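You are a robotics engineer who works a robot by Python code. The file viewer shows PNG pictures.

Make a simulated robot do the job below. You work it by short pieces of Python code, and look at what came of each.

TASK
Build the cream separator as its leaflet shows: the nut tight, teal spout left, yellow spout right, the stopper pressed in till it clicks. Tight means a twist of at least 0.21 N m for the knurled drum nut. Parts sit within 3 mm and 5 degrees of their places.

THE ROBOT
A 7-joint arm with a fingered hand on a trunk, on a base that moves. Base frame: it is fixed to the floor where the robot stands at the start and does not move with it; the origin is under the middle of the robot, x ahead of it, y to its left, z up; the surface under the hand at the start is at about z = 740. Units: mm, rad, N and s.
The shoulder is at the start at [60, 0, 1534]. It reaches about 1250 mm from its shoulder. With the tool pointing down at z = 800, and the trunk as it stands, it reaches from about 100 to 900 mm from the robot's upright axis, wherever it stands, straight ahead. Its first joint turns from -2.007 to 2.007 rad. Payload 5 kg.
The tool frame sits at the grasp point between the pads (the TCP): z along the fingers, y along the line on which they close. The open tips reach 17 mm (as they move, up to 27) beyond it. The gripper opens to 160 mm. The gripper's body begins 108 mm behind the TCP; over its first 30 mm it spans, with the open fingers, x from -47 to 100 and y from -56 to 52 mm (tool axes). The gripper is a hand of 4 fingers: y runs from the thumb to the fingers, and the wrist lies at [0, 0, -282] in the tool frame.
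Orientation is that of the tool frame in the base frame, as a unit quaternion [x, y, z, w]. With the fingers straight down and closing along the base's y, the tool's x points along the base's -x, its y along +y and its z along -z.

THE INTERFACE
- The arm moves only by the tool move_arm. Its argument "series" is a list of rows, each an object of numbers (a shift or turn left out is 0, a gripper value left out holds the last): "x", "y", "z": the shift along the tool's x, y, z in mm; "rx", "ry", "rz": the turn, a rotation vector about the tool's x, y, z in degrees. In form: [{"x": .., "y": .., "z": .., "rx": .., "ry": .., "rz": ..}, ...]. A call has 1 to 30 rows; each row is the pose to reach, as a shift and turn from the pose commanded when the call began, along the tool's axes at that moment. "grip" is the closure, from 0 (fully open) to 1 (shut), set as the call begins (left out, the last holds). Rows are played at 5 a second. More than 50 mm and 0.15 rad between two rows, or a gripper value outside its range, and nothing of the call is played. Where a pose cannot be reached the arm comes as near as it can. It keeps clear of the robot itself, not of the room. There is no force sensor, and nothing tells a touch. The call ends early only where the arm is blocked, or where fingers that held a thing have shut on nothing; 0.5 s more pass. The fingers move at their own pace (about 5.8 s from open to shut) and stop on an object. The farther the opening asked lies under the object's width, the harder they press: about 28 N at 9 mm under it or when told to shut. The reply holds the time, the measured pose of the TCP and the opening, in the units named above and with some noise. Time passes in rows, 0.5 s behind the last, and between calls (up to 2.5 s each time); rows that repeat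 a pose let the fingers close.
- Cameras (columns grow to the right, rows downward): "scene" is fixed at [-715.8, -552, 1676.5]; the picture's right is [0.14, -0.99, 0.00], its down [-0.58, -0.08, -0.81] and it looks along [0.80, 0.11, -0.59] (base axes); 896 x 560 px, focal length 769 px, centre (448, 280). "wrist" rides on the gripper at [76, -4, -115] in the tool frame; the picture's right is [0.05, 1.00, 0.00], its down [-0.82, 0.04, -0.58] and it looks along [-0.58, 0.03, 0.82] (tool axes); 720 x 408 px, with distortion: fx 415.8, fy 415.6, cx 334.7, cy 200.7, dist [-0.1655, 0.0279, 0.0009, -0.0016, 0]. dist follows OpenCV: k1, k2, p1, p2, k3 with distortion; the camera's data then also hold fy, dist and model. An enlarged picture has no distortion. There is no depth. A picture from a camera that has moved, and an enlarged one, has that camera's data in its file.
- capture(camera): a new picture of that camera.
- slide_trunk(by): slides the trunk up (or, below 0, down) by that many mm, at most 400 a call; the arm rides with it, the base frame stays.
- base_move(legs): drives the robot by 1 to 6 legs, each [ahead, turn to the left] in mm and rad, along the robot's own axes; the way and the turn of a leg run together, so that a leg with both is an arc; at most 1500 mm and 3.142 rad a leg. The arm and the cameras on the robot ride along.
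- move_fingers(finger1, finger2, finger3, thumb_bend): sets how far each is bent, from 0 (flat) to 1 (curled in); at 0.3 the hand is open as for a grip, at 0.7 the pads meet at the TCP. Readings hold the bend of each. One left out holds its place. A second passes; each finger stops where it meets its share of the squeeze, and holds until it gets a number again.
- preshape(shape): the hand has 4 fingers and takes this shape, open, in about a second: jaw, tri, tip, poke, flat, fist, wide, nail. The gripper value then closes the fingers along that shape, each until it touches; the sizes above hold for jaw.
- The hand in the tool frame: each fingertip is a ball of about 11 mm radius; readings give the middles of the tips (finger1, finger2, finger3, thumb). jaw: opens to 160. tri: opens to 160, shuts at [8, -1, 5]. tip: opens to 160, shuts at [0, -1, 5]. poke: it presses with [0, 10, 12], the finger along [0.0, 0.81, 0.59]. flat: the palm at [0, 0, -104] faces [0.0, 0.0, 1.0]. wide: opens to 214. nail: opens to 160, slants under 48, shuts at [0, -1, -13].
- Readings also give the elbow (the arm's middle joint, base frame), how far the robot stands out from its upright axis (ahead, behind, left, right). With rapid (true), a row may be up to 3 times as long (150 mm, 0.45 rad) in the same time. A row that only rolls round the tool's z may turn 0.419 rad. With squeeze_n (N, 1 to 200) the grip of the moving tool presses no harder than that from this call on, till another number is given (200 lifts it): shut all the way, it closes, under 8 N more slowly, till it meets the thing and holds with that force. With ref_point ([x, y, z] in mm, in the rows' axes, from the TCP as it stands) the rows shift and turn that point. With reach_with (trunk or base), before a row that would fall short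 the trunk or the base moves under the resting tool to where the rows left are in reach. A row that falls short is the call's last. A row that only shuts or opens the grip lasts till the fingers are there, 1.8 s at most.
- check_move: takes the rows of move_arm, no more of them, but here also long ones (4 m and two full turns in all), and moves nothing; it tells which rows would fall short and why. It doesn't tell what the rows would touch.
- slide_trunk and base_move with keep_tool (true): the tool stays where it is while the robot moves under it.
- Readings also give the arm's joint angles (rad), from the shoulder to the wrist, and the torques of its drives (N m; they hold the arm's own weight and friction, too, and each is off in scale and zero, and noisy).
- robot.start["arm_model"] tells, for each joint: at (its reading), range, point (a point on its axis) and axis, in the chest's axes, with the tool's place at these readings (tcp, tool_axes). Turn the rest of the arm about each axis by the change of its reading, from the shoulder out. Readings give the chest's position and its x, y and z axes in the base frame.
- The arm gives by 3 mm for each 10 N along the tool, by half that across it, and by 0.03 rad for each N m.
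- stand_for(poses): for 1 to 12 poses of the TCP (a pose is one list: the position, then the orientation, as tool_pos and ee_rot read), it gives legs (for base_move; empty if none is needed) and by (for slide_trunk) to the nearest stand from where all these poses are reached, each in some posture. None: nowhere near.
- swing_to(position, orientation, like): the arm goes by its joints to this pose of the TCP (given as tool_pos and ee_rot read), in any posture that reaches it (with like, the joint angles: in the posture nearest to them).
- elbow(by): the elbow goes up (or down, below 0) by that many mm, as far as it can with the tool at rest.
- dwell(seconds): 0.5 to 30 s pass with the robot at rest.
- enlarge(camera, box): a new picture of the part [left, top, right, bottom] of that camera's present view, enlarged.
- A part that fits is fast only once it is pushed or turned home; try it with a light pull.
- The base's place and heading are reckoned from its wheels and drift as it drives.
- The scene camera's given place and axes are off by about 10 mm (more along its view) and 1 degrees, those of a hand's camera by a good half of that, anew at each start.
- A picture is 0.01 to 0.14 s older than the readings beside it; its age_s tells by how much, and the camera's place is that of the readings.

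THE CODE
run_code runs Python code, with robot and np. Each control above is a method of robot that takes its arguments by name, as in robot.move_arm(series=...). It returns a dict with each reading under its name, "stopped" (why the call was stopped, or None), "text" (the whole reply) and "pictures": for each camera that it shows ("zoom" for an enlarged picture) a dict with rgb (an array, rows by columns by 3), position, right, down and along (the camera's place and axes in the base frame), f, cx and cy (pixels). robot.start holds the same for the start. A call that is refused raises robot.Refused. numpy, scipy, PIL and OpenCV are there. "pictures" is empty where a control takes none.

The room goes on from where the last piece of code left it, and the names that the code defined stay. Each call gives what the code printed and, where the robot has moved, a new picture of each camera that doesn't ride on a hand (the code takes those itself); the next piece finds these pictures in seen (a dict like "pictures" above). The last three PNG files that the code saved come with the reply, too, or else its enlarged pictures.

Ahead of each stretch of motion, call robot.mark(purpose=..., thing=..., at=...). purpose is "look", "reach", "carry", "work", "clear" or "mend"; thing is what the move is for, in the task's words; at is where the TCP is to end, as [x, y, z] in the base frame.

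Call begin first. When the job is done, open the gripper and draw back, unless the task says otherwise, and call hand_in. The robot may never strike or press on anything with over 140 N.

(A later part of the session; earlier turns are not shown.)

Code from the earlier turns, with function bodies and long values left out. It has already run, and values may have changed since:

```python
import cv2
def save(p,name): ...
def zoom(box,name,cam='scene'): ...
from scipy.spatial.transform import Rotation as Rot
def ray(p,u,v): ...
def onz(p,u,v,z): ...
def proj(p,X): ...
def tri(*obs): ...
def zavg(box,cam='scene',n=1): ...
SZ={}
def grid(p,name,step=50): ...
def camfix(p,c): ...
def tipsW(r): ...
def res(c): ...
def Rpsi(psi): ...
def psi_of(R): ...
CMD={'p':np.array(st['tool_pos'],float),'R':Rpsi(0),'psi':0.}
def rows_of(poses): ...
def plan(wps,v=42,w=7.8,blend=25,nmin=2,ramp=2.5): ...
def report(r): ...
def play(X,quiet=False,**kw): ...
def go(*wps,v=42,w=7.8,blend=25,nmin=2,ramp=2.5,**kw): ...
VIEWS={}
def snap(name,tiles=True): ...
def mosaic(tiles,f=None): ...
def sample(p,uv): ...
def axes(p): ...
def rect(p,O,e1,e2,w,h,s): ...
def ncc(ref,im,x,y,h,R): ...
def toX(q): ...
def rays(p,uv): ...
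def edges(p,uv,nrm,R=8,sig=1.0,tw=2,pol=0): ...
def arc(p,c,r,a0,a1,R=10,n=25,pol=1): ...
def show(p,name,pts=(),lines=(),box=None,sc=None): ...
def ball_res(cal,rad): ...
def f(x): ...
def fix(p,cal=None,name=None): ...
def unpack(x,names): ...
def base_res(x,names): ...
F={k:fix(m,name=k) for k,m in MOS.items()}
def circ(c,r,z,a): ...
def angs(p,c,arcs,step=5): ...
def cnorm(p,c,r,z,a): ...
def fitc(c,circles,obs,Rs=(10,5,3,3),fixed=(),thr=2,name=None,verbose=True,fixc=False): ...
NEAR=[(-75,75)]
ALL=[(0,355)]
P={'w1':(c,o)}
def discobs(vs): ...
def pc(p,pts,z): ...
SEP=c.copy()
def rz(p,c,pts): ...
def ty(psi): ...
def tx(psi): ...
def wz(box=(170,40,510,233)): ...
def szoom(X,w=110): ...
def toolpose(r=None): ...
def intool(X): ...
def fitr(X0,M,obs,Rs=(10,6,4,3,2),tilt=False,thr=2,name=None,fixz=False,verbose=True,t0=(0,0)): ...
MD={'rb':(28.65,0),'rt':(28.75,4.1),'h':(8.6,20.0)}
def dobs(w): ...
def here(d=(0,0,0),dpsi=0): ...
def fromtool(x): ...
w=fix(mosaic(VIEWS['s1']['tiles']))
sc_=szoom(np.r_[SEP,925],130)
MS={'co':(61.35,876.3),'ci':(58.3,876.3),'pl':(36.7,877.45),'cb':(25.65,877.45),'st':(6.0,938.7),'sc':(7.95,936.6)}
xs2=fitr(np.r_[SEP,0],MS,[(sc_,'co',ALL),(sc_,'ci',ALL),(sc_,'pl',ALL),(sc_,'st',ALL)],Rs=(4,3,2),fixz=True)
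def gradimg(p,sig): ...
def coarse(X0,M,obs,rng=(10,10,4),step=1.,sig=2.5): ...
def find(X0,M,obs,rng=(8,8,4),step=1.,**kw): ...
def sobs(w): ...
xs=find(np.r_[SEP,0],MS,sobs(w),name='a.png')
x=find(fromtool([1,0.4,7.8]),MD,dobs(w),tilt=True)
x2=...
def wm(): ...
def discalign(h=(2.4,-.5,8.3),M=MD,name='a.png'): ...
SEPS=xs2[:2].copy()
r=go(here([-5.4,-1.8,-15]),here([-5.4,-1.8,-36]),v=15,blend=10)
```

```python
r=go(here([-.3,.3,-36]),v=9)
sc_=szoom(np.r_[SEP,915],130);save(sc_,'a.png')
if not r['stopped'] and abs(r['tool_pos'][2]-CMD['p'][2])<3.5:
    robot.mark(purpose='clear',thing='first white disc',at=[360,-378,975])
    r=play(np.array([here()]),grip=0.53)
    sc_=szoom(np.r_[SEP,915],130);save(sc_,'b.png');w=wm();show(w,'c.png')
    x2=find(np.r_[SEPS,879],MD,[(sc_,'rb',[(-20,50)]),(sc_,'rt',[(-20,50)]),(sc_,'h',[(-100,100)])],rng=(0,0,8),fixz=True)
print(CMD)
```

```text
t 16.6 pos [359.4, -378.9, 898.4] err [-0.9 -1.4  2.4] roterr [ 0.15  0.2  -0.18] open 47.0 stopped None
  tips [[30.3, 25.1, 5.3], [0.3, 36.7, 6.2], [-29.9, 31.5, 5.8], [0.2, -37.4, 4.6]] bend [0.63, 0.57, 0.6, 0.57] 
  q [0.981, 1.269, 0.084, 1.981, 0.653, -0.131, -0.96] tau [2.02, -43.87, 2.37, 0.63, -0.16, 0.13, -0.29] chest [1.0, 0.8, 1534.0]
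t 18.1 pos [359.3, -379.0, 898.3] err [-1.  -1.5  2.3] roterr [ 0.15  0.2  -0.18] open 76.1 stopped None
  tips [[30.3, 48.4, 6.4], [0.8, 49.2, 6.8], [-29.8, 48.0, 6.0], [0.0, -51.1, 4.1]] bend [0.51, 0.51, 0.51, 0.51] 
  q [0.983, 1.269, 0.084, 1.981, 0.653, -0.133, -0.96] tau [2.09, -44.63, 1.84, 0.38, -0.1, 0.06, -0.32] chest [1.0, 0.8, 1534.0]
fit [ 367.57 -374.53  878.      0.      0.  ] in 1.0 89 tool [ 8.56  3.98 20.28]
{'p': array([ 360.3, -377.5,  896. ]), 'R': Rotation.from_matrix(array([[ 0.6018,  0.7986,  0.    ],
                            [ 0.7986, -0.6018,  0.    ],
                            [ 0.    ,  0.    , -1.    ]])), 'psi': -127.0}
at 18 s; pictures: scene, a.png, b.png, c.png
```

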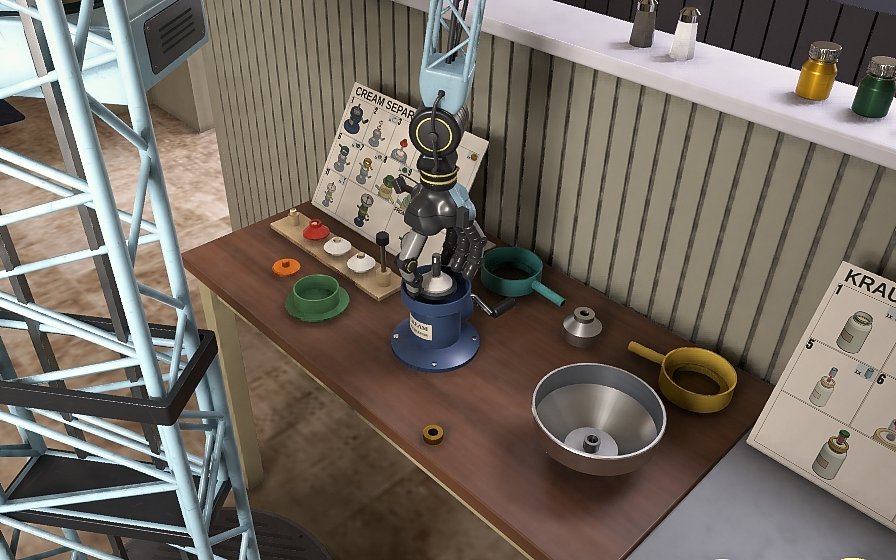

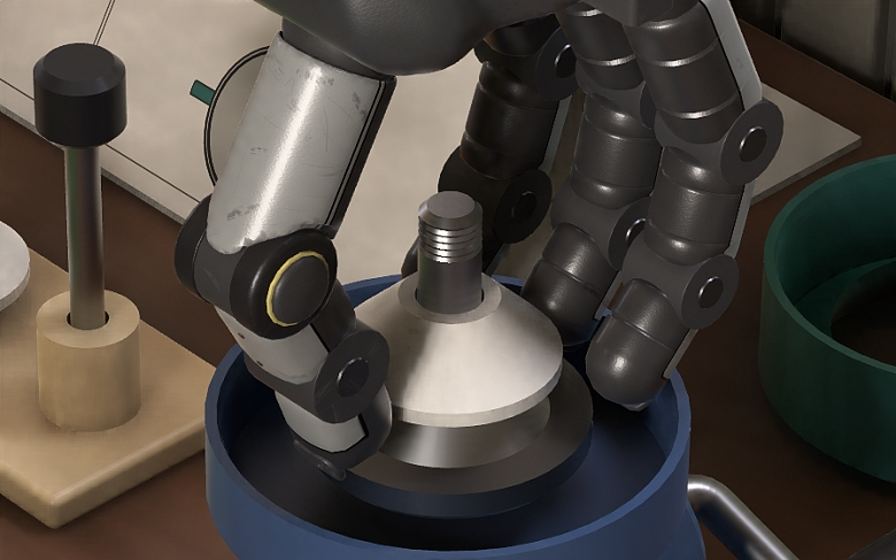

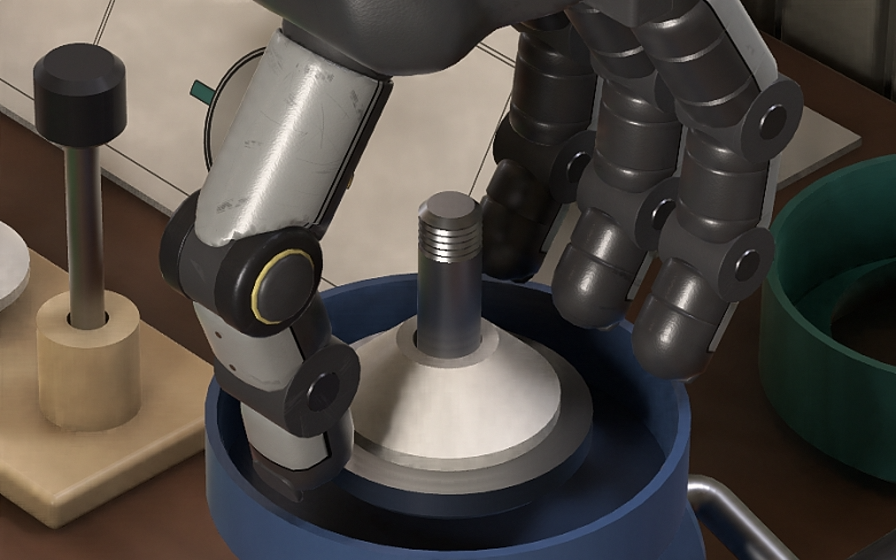

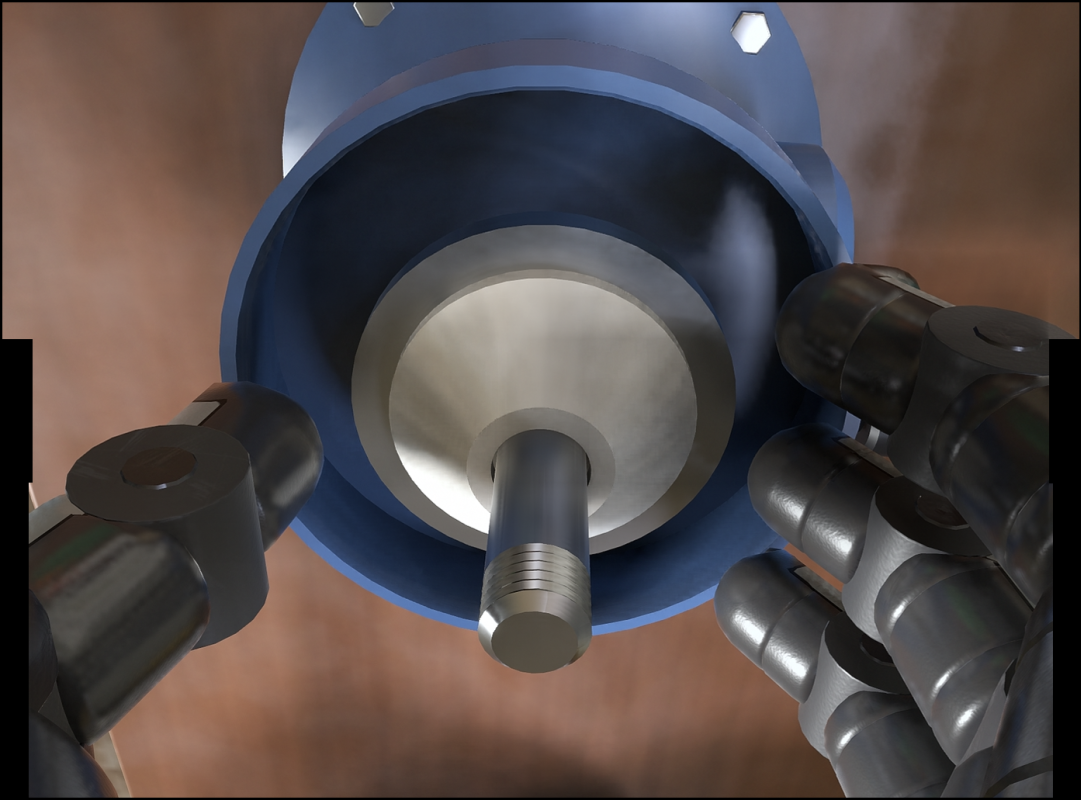

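```python
ss=fix(SZ['stop']);show(ss,'c.png')
g=np.r_[P['w2'][0],770.2]+[-1.5,-1.2,0]
robot.mark(purpose='reach',thing='second white disc',at=g.tolist())
r=go(here([0,0,80]),(g[0]-40,g[1]-45,940,-127),(g[0],g[1],860,-127),(*g,-127),blend=[20,60,40],ramp=3.5)
def discgrasp(c,M=MD):
    w=wm();x=find(np.r_[c,763.5],M,dobs(w),rng=(6,6,4),name='a.png');save(szoom(CMD['p']),'b.png')
    return camtool(w,x[:3])
# tool frame from the camera's own reading (no separate noise)
CT=[(Rot.from_quat(V['r']['ee_rot']).inv().apply(V['full']['position']-np.array(V['r']['tool_pos'])),Rot.from_quat(V['r']['ee_rot']).inv()*Rot.from_matrix(axes(V['full']))) for V in VIEWS.values()]
print([c[0].round(2) for c in CT])
CP=np.mean([c[0] for c in CT],0);CR=Rot.concatenate([c[1] for c in CT]).mean()
q=fix(dict(cam='wrist',f=1,position=CP,right=CR.as_matrix()[:,0],down=CR.as_matrix()[:,1],along=CR.as_matrix()[:,2]));CPf,CAf=q['position'],axes(q);print(CP,CPf)
def camtool(w,X): return CPf+CAf@(axes(w).T@(np.array(X)-w['position']))
def toolcam(w,x): return w['position']+axes(w)@(CAf.T@(np.array(x)-CPf))
h=discgrasp(P['w2'][0]);print(h)
```

```text
t 21.8 pos [605.5, -126.4, 772.4] err [ 0.1 -0.9  2.2] roterr [ 0.15  0.2  -0.18] open 75.5 stopped None
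  tips [[30.3, 48.4, 6.4], [-0.4, 47.7, 7.1], [-29.8, 48.0, 6.0], [0.0, -51.1, 4.1]] bend [0.51, 0.51, 0.51, 0.51] 
  q [0.178, 1.527, -0.054, 1.58, 0.97, 0.068, -0.504] tau [0.86, -48.22, -0.13, -2.79, -0.21, 0.2, -0.3] chest [1.1, 1.1, 1534.0]
[array([  76.56,   -4.98, -115.64]), array([  76.28,   -4.2 , -113.6 ]), array([  76.68,   -5.46, -114.81]), array([  77.07,   -3.63, -114.58]), array([  75.34,   -4.24, -115.16]), array([  76.76,   -5.33, -114.34])]
[  76.4467   -4.6394 -114.6907] [  91.5297   -3.3051 -127.855 ]
fit [ 604.16 -125.85  761.99    0.      0.  ] in 0.96 150 tool [-0.37 -1.35 10.42]
[ 0.3775 -0.8709  9.092 ]
at 22 s; pictures: scene, c.png, a.png, b.png
```

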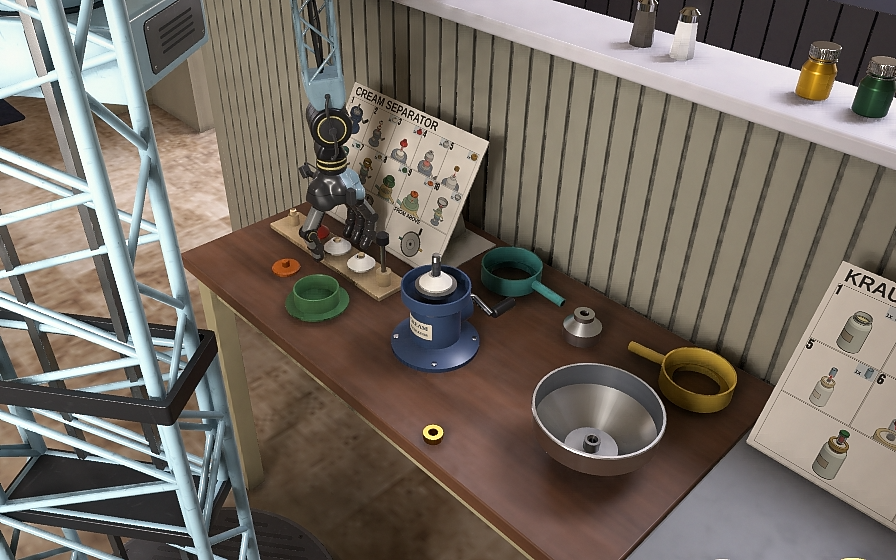

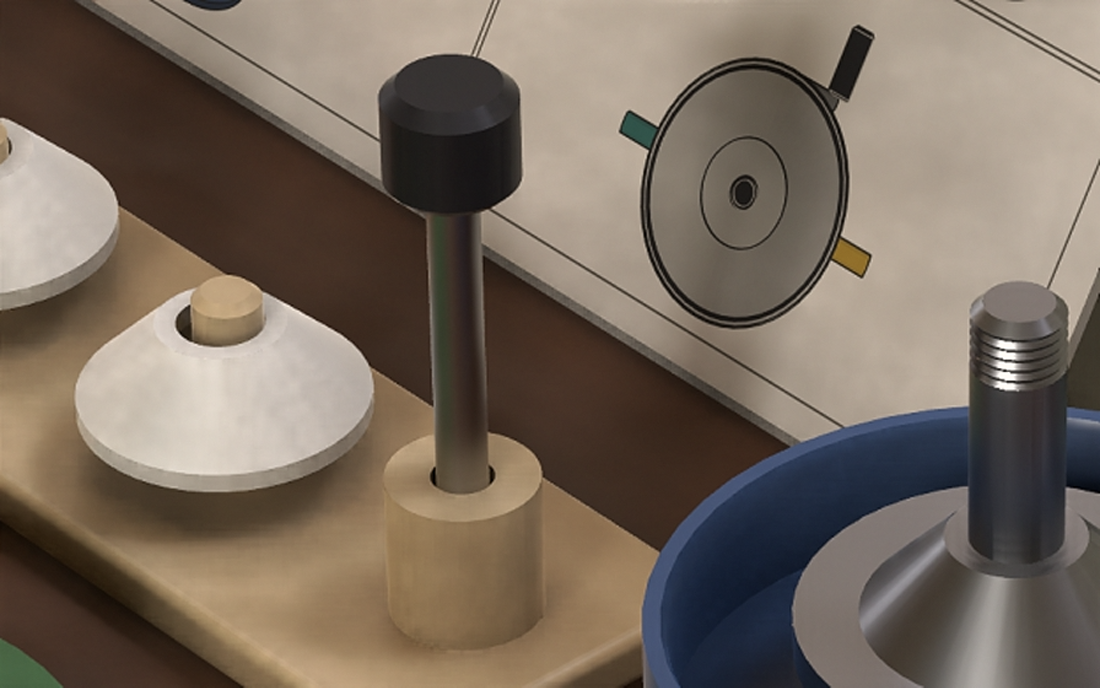

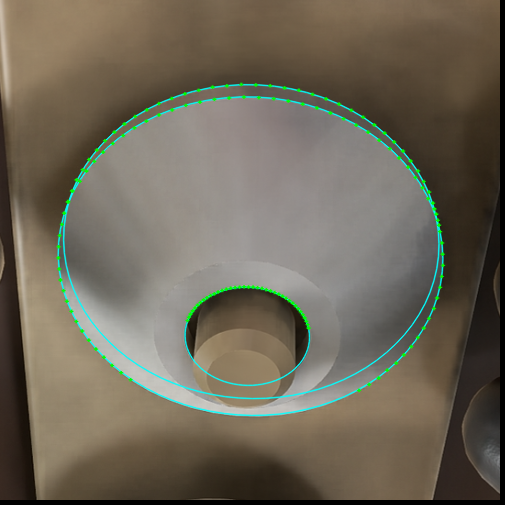

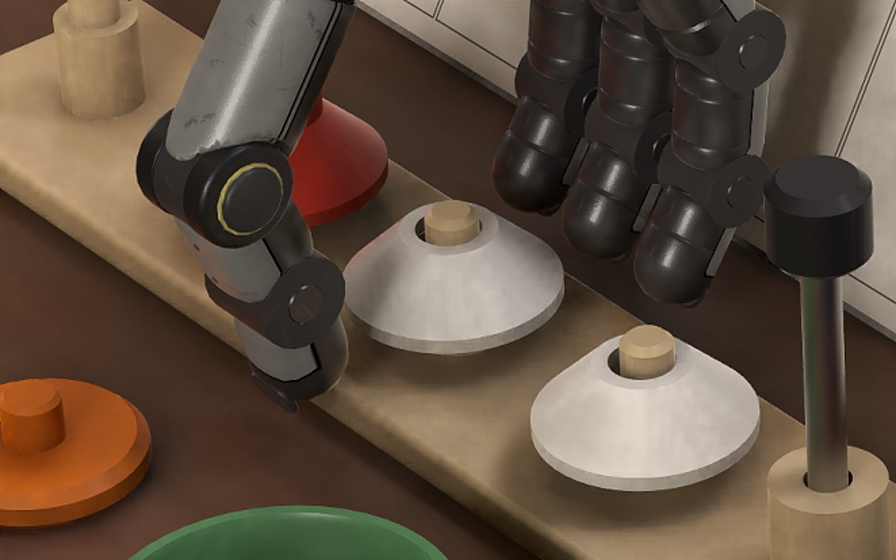

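```python
r=play(np.array([here([0,0,-.6])]*8),grip=1,squeeze_n=10)
w=wm();x=find(toolcam(w,h),MD,dobs(w),tilt=True,rng=(5,5,3));h=camtool(w,x[:3]);print(h);show(w,'c.png')
def discalign(h,M=MD,name='a.png'):
    w=wm();xs=find([361,-377,-1],MS,[(w,'co',[(-80,80)]),(w,'ci',[(-80,80)]),(w,'pl',[(-60,60)])],rng=(6,6,3))
    x=find(toolcam(w,h),M,dobs(w),tilt=True,rng=(5,5,3));sc_=szoom(np.r_[SEP,925],130)
    x2=find(x[:3]-xs[:3]+np.r_[SEPS,0],M,[(sc_,'rb',[(-20,50)]),(sc_,'rt',[(-20,50)]),(sc_,'h',[(-100,100)])],rng=(4,4,0),fixz=True,verbose=False)
    print('in hand',camtool(w,x[:3]),'needed shift: wrist',xs[:2]-x[:2],'scene',SEPS-x2[:2],'disc bottom',x[2]-xs[2]);show(w,name);save(sc_,'b.png');return xs[:2]-x[:2],x[2]-xs[2]
if abs(x[3:]).max()<3:
    robot.mark(purpose='carry',thing='second white disc',at=[360,-378,898])
    r=go(here([0,0,40]),v=14,quiet=True)
    w=wm();x=find(toolcam(w,h),MD,dobs(w),tilt=True,rng=(5,5,3));h=camtool(w,x[:3]);print(h)
    if abs(x[3:]).max()<3:
        t=np.array([360.3,-377.5,0])-CMD['R'].apply(h-[1.7,-.1,0])
        r=go(here([-5,-5,110]),(t[0]+10,t[1]+10,990,-127),(t[0],t[1],950,-127),blend=[60,30],ramp=3.5)
        d,zb=discalign(h)
```

```text
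t 25.9 pos [605.5, -126.7, 771.9] err [ 0.1 -1.2  2.3] roterr [ 0.15  0.2  -0.18] open 41.2 stopped None
  tips [[29.9, 20.9, 6.8], [0.6, 35.9, 6.7], [-29.9, 18.2, 5.5], [0.7, -39.2, 3.8]] bend [0.65, 0.57, 0.66, 0.57] 
  q [0.18, 1.529, -0.052, 1.578, 0.97, 0.066, -0.504] tau [0.62, -47.33, -0.22, -2.42, -0.15, 0.21, -0.42] chest [1.1, 1.1, 1534.0]
fit [ 603.53 -125.74  762.4    -0.21    1.  ] in 0.95 137 tool [-0.42 -2.1   9.51]
[ 0.1463 -1.6134  8.229 ]
fit [ 604.15 -125.05  803.88   -0.19    1.02] in 0.96 138 tool [-0.2  -1.14  7.33]
[ 0.1171 -1.6218  8.2673]
t 30.5 pos [361.2, -378.0, 950.4] err [-1.3 -0.8  0.4] roterr [ 0.21  0.1  -0.18] open 41.2 stopped None
  tips [[29.9, 20.9, 6.8], [0.6, 35.9, 6.7], [-29.9, 18.2, 5.5], [0.7, -39.2, 3.8]] bend [0.65, 0.57, 0.66, 0.57] 
  q [0.944, 1.157, 0.049, 2.056, 0.59, -0.08, -0.866] tau [0.31, -44.28, 2.04, -1.1, -0.25, 0.13, -0.3] chest [0.9, 0.8, 1533.9]
fit [ 361.64 -377.35   -1.76    0.      0.  ] in 1.0 116 tool [ -0.91   3.37 952.16]
fit [ 360.55 -377.66  941.87   -0.12    1.06] in 0.95 135 tool [-0.13 -0.69  8.53]
in hand [ 0.0819 -1.6202  8.2889] needed shift: wrist [1.0899 0.3081] scene [0.1977 0.12  ] disc bottom 943.6376316157139
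at 31 s; pictures: scene, c.png, a.png, b.png
```

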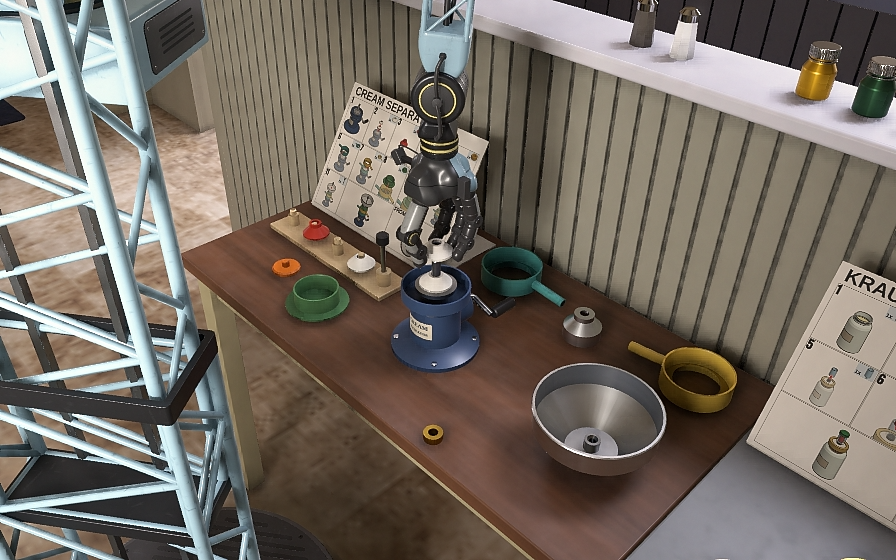

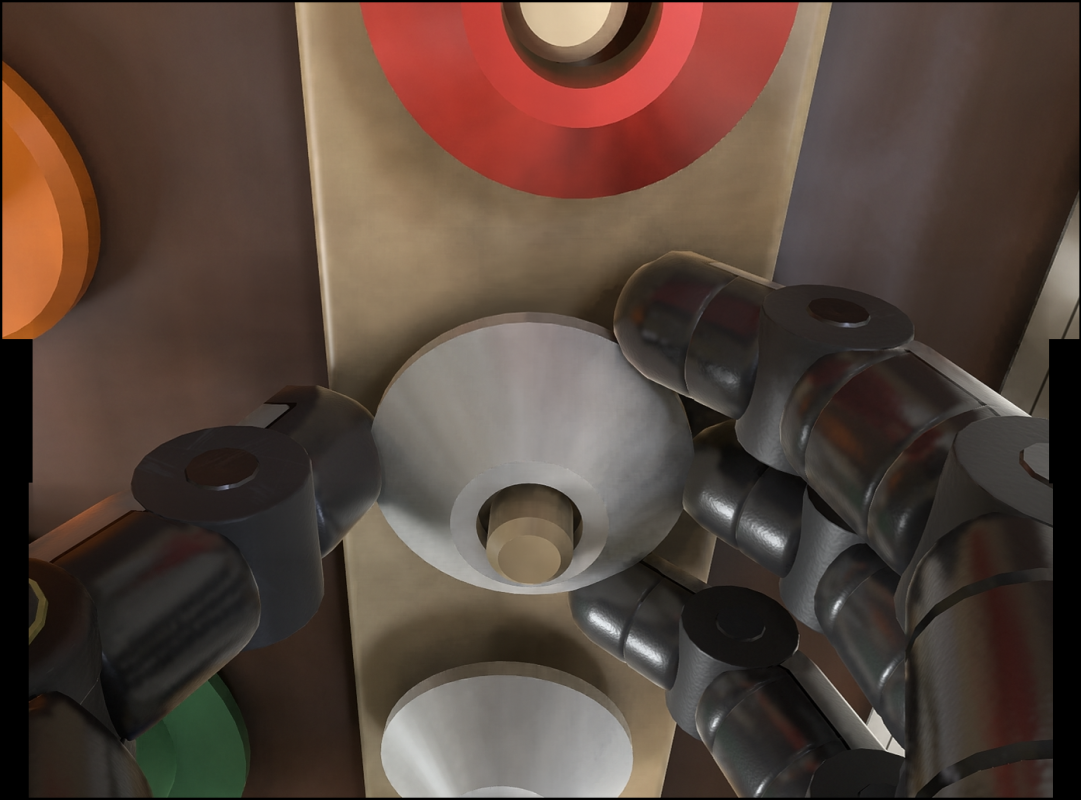

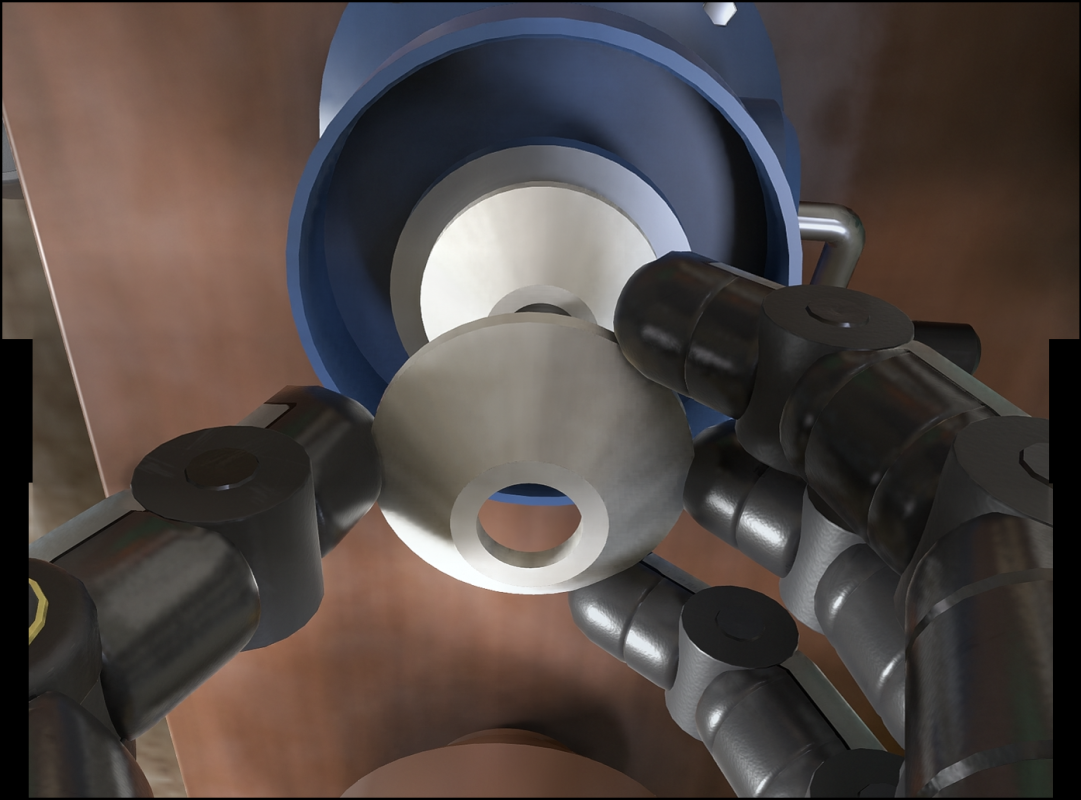

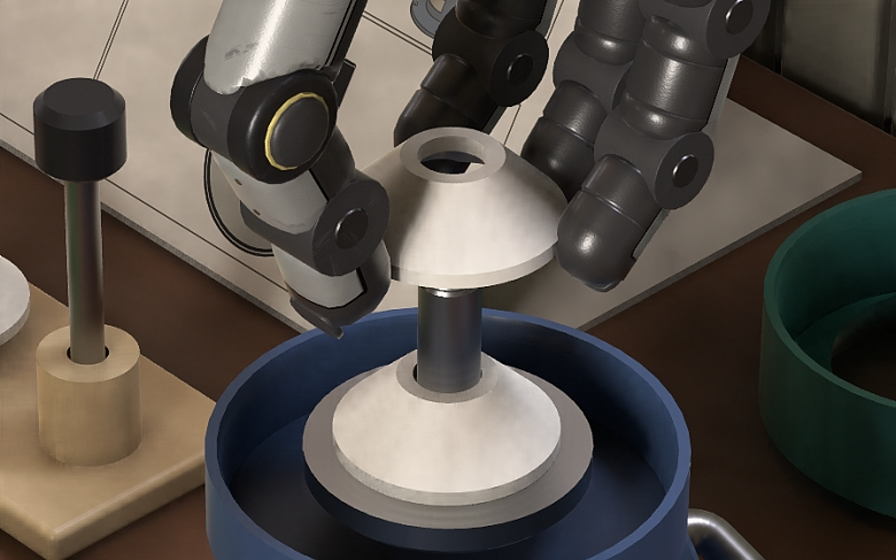

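```python
def putdisc(d,zb,zrel,thing,M=MD,zexp=882):
    r=go(here([d[0],d[1],-10]),here([d[0],d[1],zrel-zb]),v=11,blend=5)
    if r['stopped'] or abs(r['tool_pos'][2]-CMD['p'][2])>3.8: print('CHECK');return False
    robot.mark(purpose='clear',thing=thing,at=[360,-378,978])
    r=play(np.array([here()]),grip=0.53,quiet=True)
    sc_=szoom(np.r_[SEP,915],130);save(sc_,'b.png')
    x2=coarse(np.r_[SEPS,zexp],M,[(sc_,'rt',[(-20,50)]),(sc_,'h',[(-100,100)]),(sc_,'t',[(-100,100)])],rng=(0,0,8),step=.25);print('seat',x2);return True
putdisc([.6,.2],zb,889.5,'second white disc')
# stopper's place
for k in('v1','v2','g1b'):
    if k not in F: F[k]=fix(mosaic(VIEWS[k]['tiles']))
k_=896/1100
print(tri((ss,463*k_,478*k_),(F['v2'],850+183/1.538,680+611/1.538)))
```

```text
t 32.3 pos [362.0, -377.7, 896.1] err [-1.1 -0.7  0.2] roterr [ 0.15  0.2  -0.18] open 41.2 stopped None
  tips [[29.9, 20.9, 6.8], [0.6, 35.9, 6.7], [-29.9, 18.2, 5.5], [0.7, -39.2, 3.8]] bend [0.65, 0.57, 0.66, 0.57] 
  q [0.976, 1.271, 0.082, 1.977, 0.658, -0.129, -0.96] tau [1.69, -45.62, 2.34, 0.2, -0.08, 0.05, -0.22] chest [0.9, 0.6, 1533.7]
seat [ 367.1275 -375.0085  884.    ]
(array([ 517.3444, -245.1432,  783.6717]), [np.float64(0.038084297105232645), np.float64(0.03808429710541165)])
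at 34 s; pictures: scene, b.png
```

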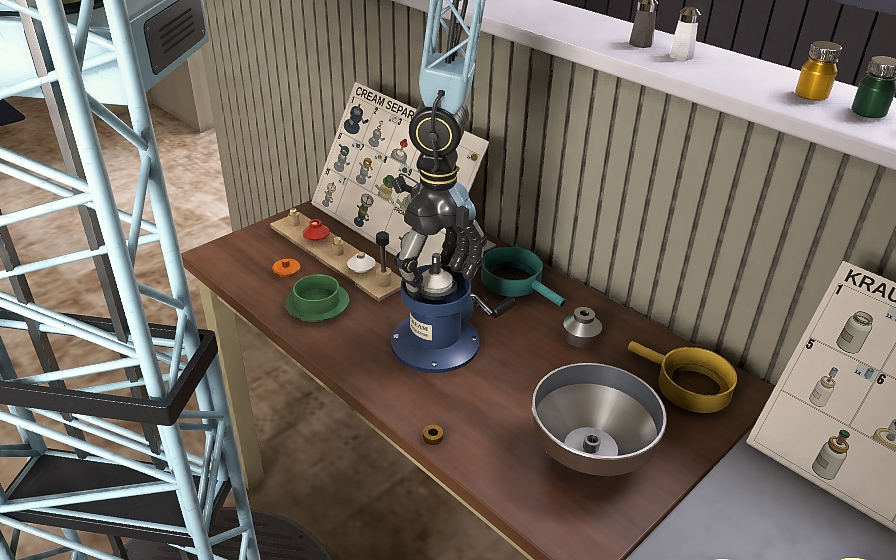

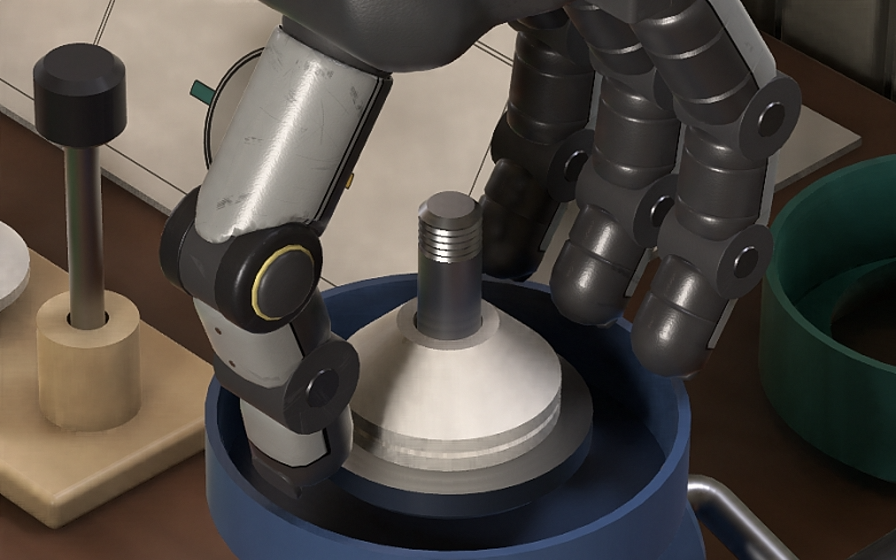

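```python
g=np.r_[P['w3'][0],769.8]+[-2.0,-1.3,0]
robot.mark(purpose='reach',thing='third white disc',at=g.tolist())
r=go(here([0,0,82]),(g[0]+3,g[1]+4,945,-127),(*g,-127),blend=[20,60],ramp=3.5)
h=discgrasp(P['w3'][0]-[2,1]);print(h)
```

```text
t 37.7 pos [551.7, -190.4, 770.7] err [-3.  -0.7  0.9] roterr [ 0.15  0.2  -0.18] open 75.5 stopped None
  tips [[29.7, 47.4, 7.4], [-0.5, 49.4, 5.7], [-29.9, 47.7, 7.2], [0.0, -50.8, 4.1]] bend [0.51, 0.51, 0.51, 0.51] 
  q [0.4, 1.522, 0.031, 1.649, 0.871, -0.04, -0.623] tau [0.89, -47.01, 1.25, -1.24, -0.12, 0.08, -0.3] chest [1.0, 0.8, 1533.8]
fit [ 553.33 -190.8   763.37    0.      0.  ] in 0.96 148 tool [0.66 1.57 7.32]
[ 1.7045 -0.6928  8.3662]
at 38 s; pictures: scene, a.png, b.png
```

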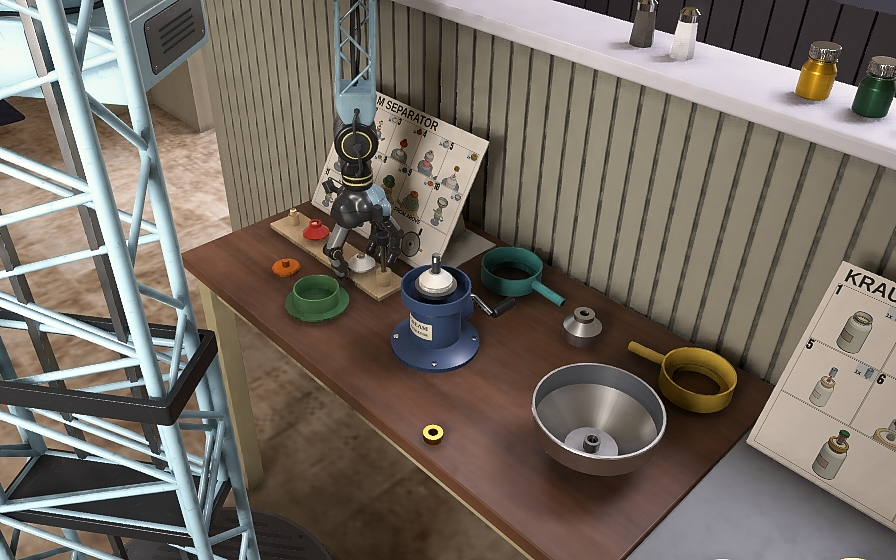

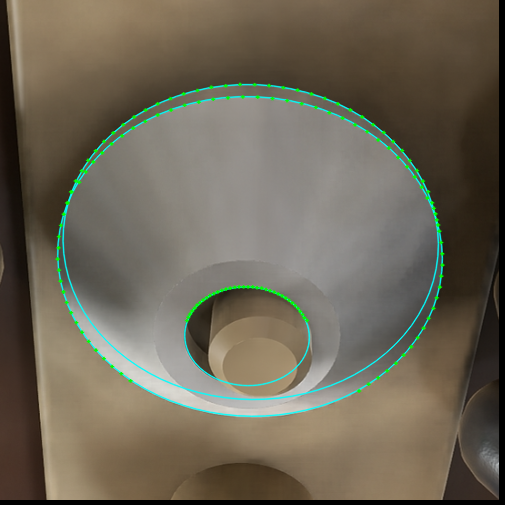

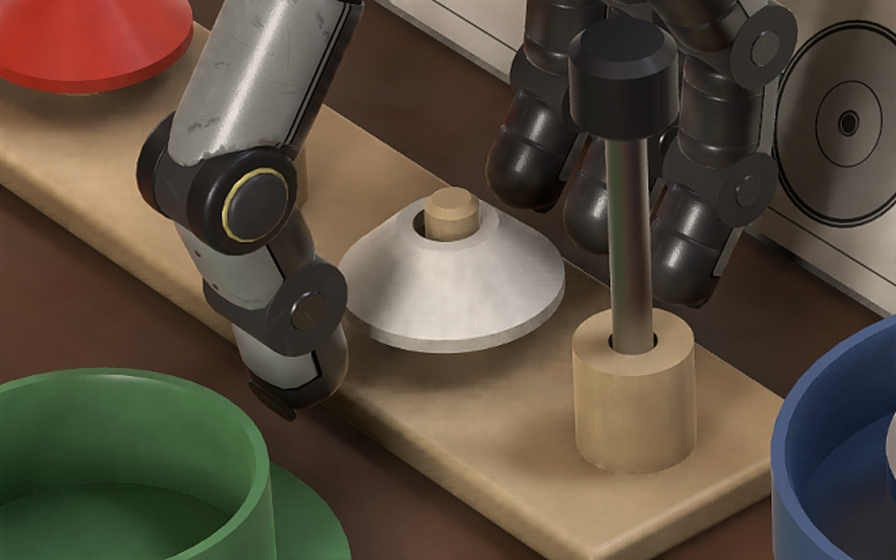

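```python
r=play(np.array([here(1.2*tx(-127)+[0,0,.2])]*8),grip=1,squeeze_n=10)
w=wm();x=find(toolcam(w,h),MD,dobs(w),tilt=True,rng=(5,5,3));h=camtool(w,x[:3]);print(h);show(w,'c.png')
if abs(x[3:]).max()<3:
    robot.mark(purpose='carry',thing='third white disc',at=[362,-377,900])
    t=np.array([360.7,-377.4,0])-CMD['R'].apply(h-[1.7,-.1,0])
    r=go(here([0,0,205]),(t[0]+10,t[1]+10,990,-127),(t[0],t[1],950,-127),blend=[70,30],ramp=5)
    d,zb=discalign(h)
```

```text
t 39.8 pos [554.6, -190.4, 772.2] err [-0.9 -1.7  2.2] roterr [ 0.15  0.2  -0.18] open 43.6 stopped None
  tips [[29.6, 19.4, 6.3], [-0.2, 38.3, 6.6], [-30.3, 22.3, 7.0], [-0.2, -41.0, 4.2]] bend [0.65, 0.56, 0.63, 0.56] 
  q [0.398, 1.52, 0.033, 1.651, 0.873, -0.042, -0.621] tau [0.82, -45.43, 1.44, -0.26, 0.03, 0.35, -0.22] chest [1.1, 1.0, 1533.8]
fit [ 553.88 -188.88  762.99    0.36    2.33] in 0.94 143 tool [ 0.78 -1.45  9.22]
[-1.0096 -1.4995  8.8731]
t 43.3 pos [362.9, -375.0, 950.3] err [-0.5  1.1  0.3] roterr [ 0.15  0.2  -0.18] open 42.0 stopped None
  tips [[30.3, 18.8, 5.8], [0.1, 36.2, 5.8], [-29.7, 22.1, 5.7], [0.2, -39.3, 3.7]] bend [0.66, 0.57, 0.64, 0.57] 
  q [0.956, 1.157, 0.066, 2.059, 0.712, -0.093, -0.995] tau [1.79, -43.91, 2.06, -0.67, -0.02, 0.05, -0.3] chest [1.0, 0.8, 1534.2]
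fit [ 361.58 -376.42   -1.34    0.      0.  ] in 1.0 116 tool [ -1.91   4.06 951.63]
fit [ 361.24 -376.15  942.93    1.46    2.83] in 0.92 130 tool [-1.92 -0.59  7.38]
in hand [-0.894  -1.1934  8.1888] needed shift: wrist [ 0.3375 -0.2662] scene [-1.7173  0.1669] disc bottom 944.264720039688
at 43 s; pictures: scene, c.png, a.png, b.png
```

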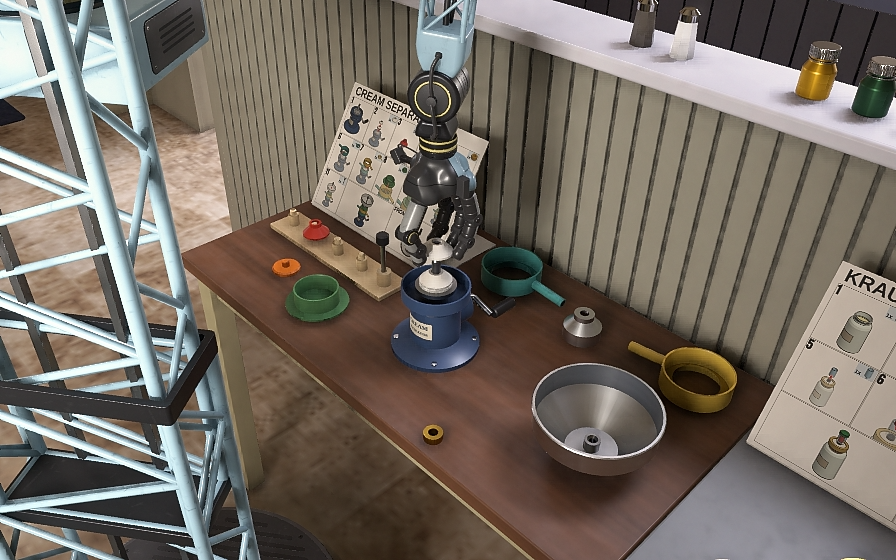

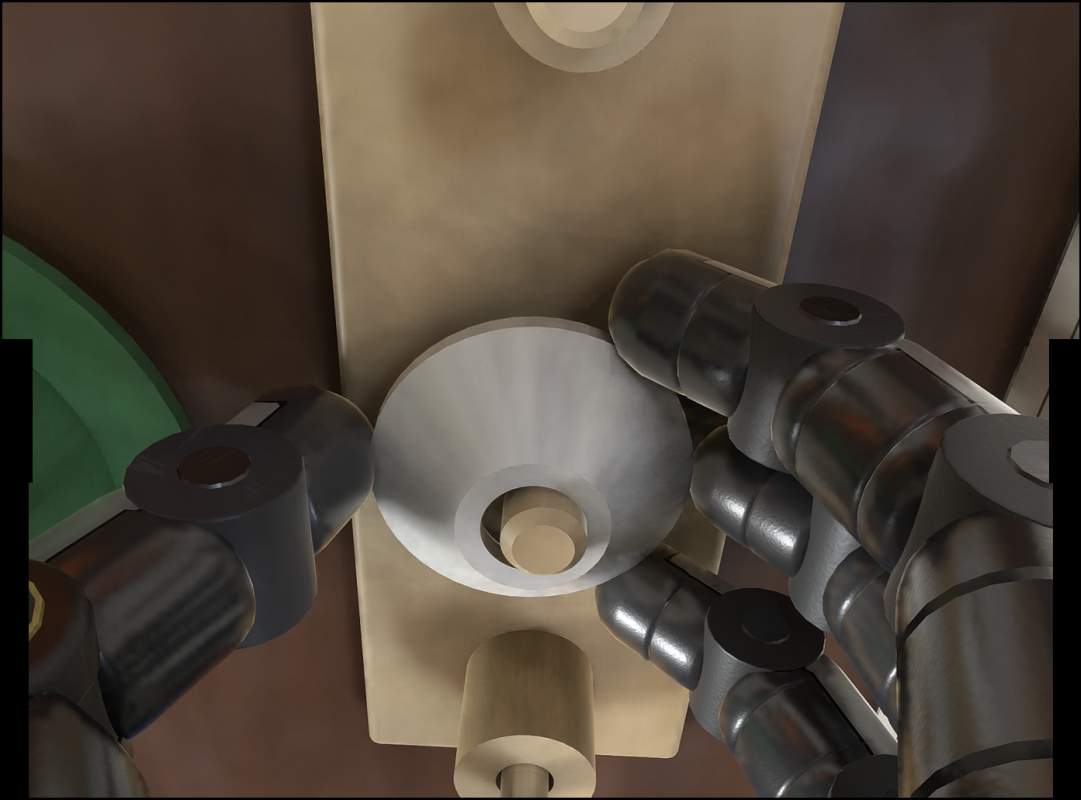

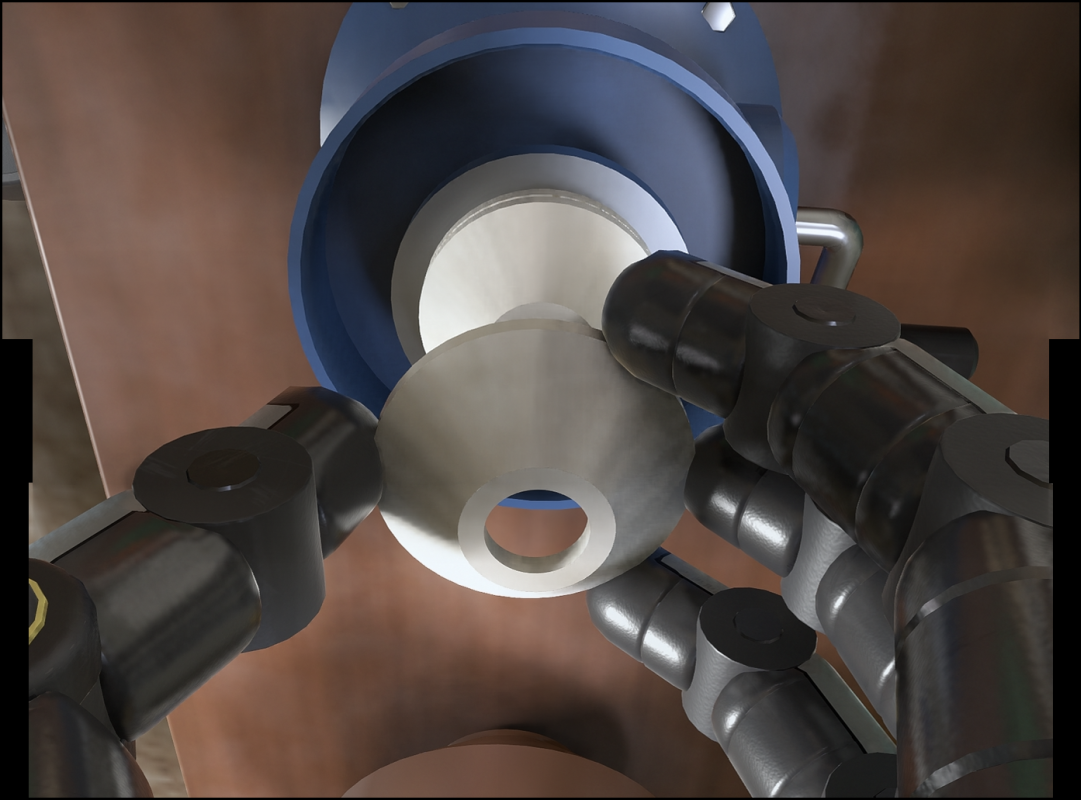

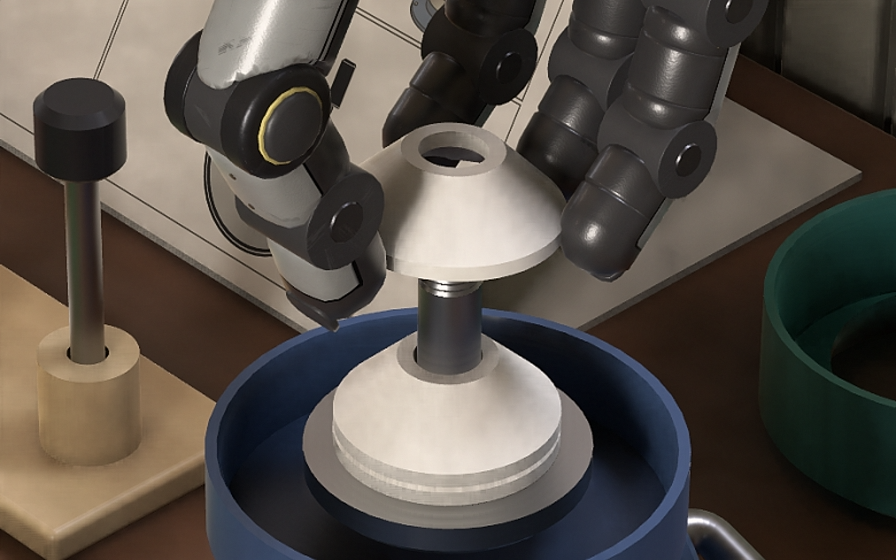

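```python
ok=putdisc([-1,.2],zb,891.5,'third white disc',zexp=890)
import shutil;shutil.copy('b.png','c.png')
c,o=fitc([654,-63.3],{'rb':[28.7,765.8],'rt':[28.75,769.9],'h':[8.9,797.4],'t':[13,797.4]},[(F['S'],'rb',NEAR),(F['S'],'rt',NEAR),(F['S'],'h',ALL),(F['S'],'t',ALL)]+sum([[(F[k],'rt',[(-120,120)]),(F[k],'rb',NEAR),(F[k],'h',ALL),(F[k],'t',ALL)] for k in('v1','v2')],[]),Rs=(2,2,2))
MR={'rb':(28.65,0),'rt':(28.75,4.1),'h':(o['h'][0],o['h'][1]-765.8),'t':(o['t'][0],o['t'][1]-765.8)};P['red']=(c,o)
if ok:
    g=np.r_[c,769.9]+[-.8,-1.1,0]
    robot.mark(purpose='reach',thing='red top disc',at=g.tolist())
    r=go(here([0,0,80]),(g[0]-40,g[1]-45,935,-127),(g[0],g[1],865,-127),(*g,-127),blend=[20,60,40],ramp=3.5)
    h=discgrasp(c-[1,1],MR);print(h)
```

```text
t 44.9 pos [361.9, -376.0, 899.0] err [-0.5 -0.1  1.8] roterr [ 0.15  0.2  -0.18] open 42.0 stopped None
  tips [[30.3, 18.8, 5.8], [0.1, 36.2, 5.8], [-29.7, 22.1, 5.7], [0.2, -39.3, 3.7]] bend [0.66, 0.57, 0.64, 0.57] 
  q [0.981, 1.267, 0.087, 1.983, 0.681, -0.134, -0.984] tau [0.87, -43.91, 2.63, -0.15, -0.07, 0.09, -0.35] chest [1.0, 0.8, 1534.1]
seat [ 367.1275 -375.0085  888.5   ]
c [654.11 -63.23] {'rb': [28.53, 765.71], 'rt': [28.71, 769.83], 'h': [8.37, 796.52], 't': [13.58, 796.64]} med 0.28 in 0.78
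t 50.9 pos [653.3, -63.4, 771.0] err [-0.   0.9  1.1] roterr [ 0.15  0.2  -0.18] open 75.5 stopped None
  tips [[29.0, 48.3, 7.0], [-0.1, 47.8, 6.7], [-29.2, 48.4, 5.9], [-0.6, -51.0, 3.9]] bend [0.51, 0.51, 0.51, 0.51] 
  q [-0.052, 1.557, -0.194, 1.482, 1.08, 0.222, -0.374] tau [1.0, -48.46, -2.65, -2.84, 0.11, 0.03, -0.34] chest [0.6, -0.2, 1533.7]
fit [653.19 -64.01 762.29   0.     0.  ] in 0.96 133 tool [-0.56  0.32  8.71]
[-0.2368 -0.4548  9.1274]
at 51 s; pictures: scene, c.png, a.png, b.png
```

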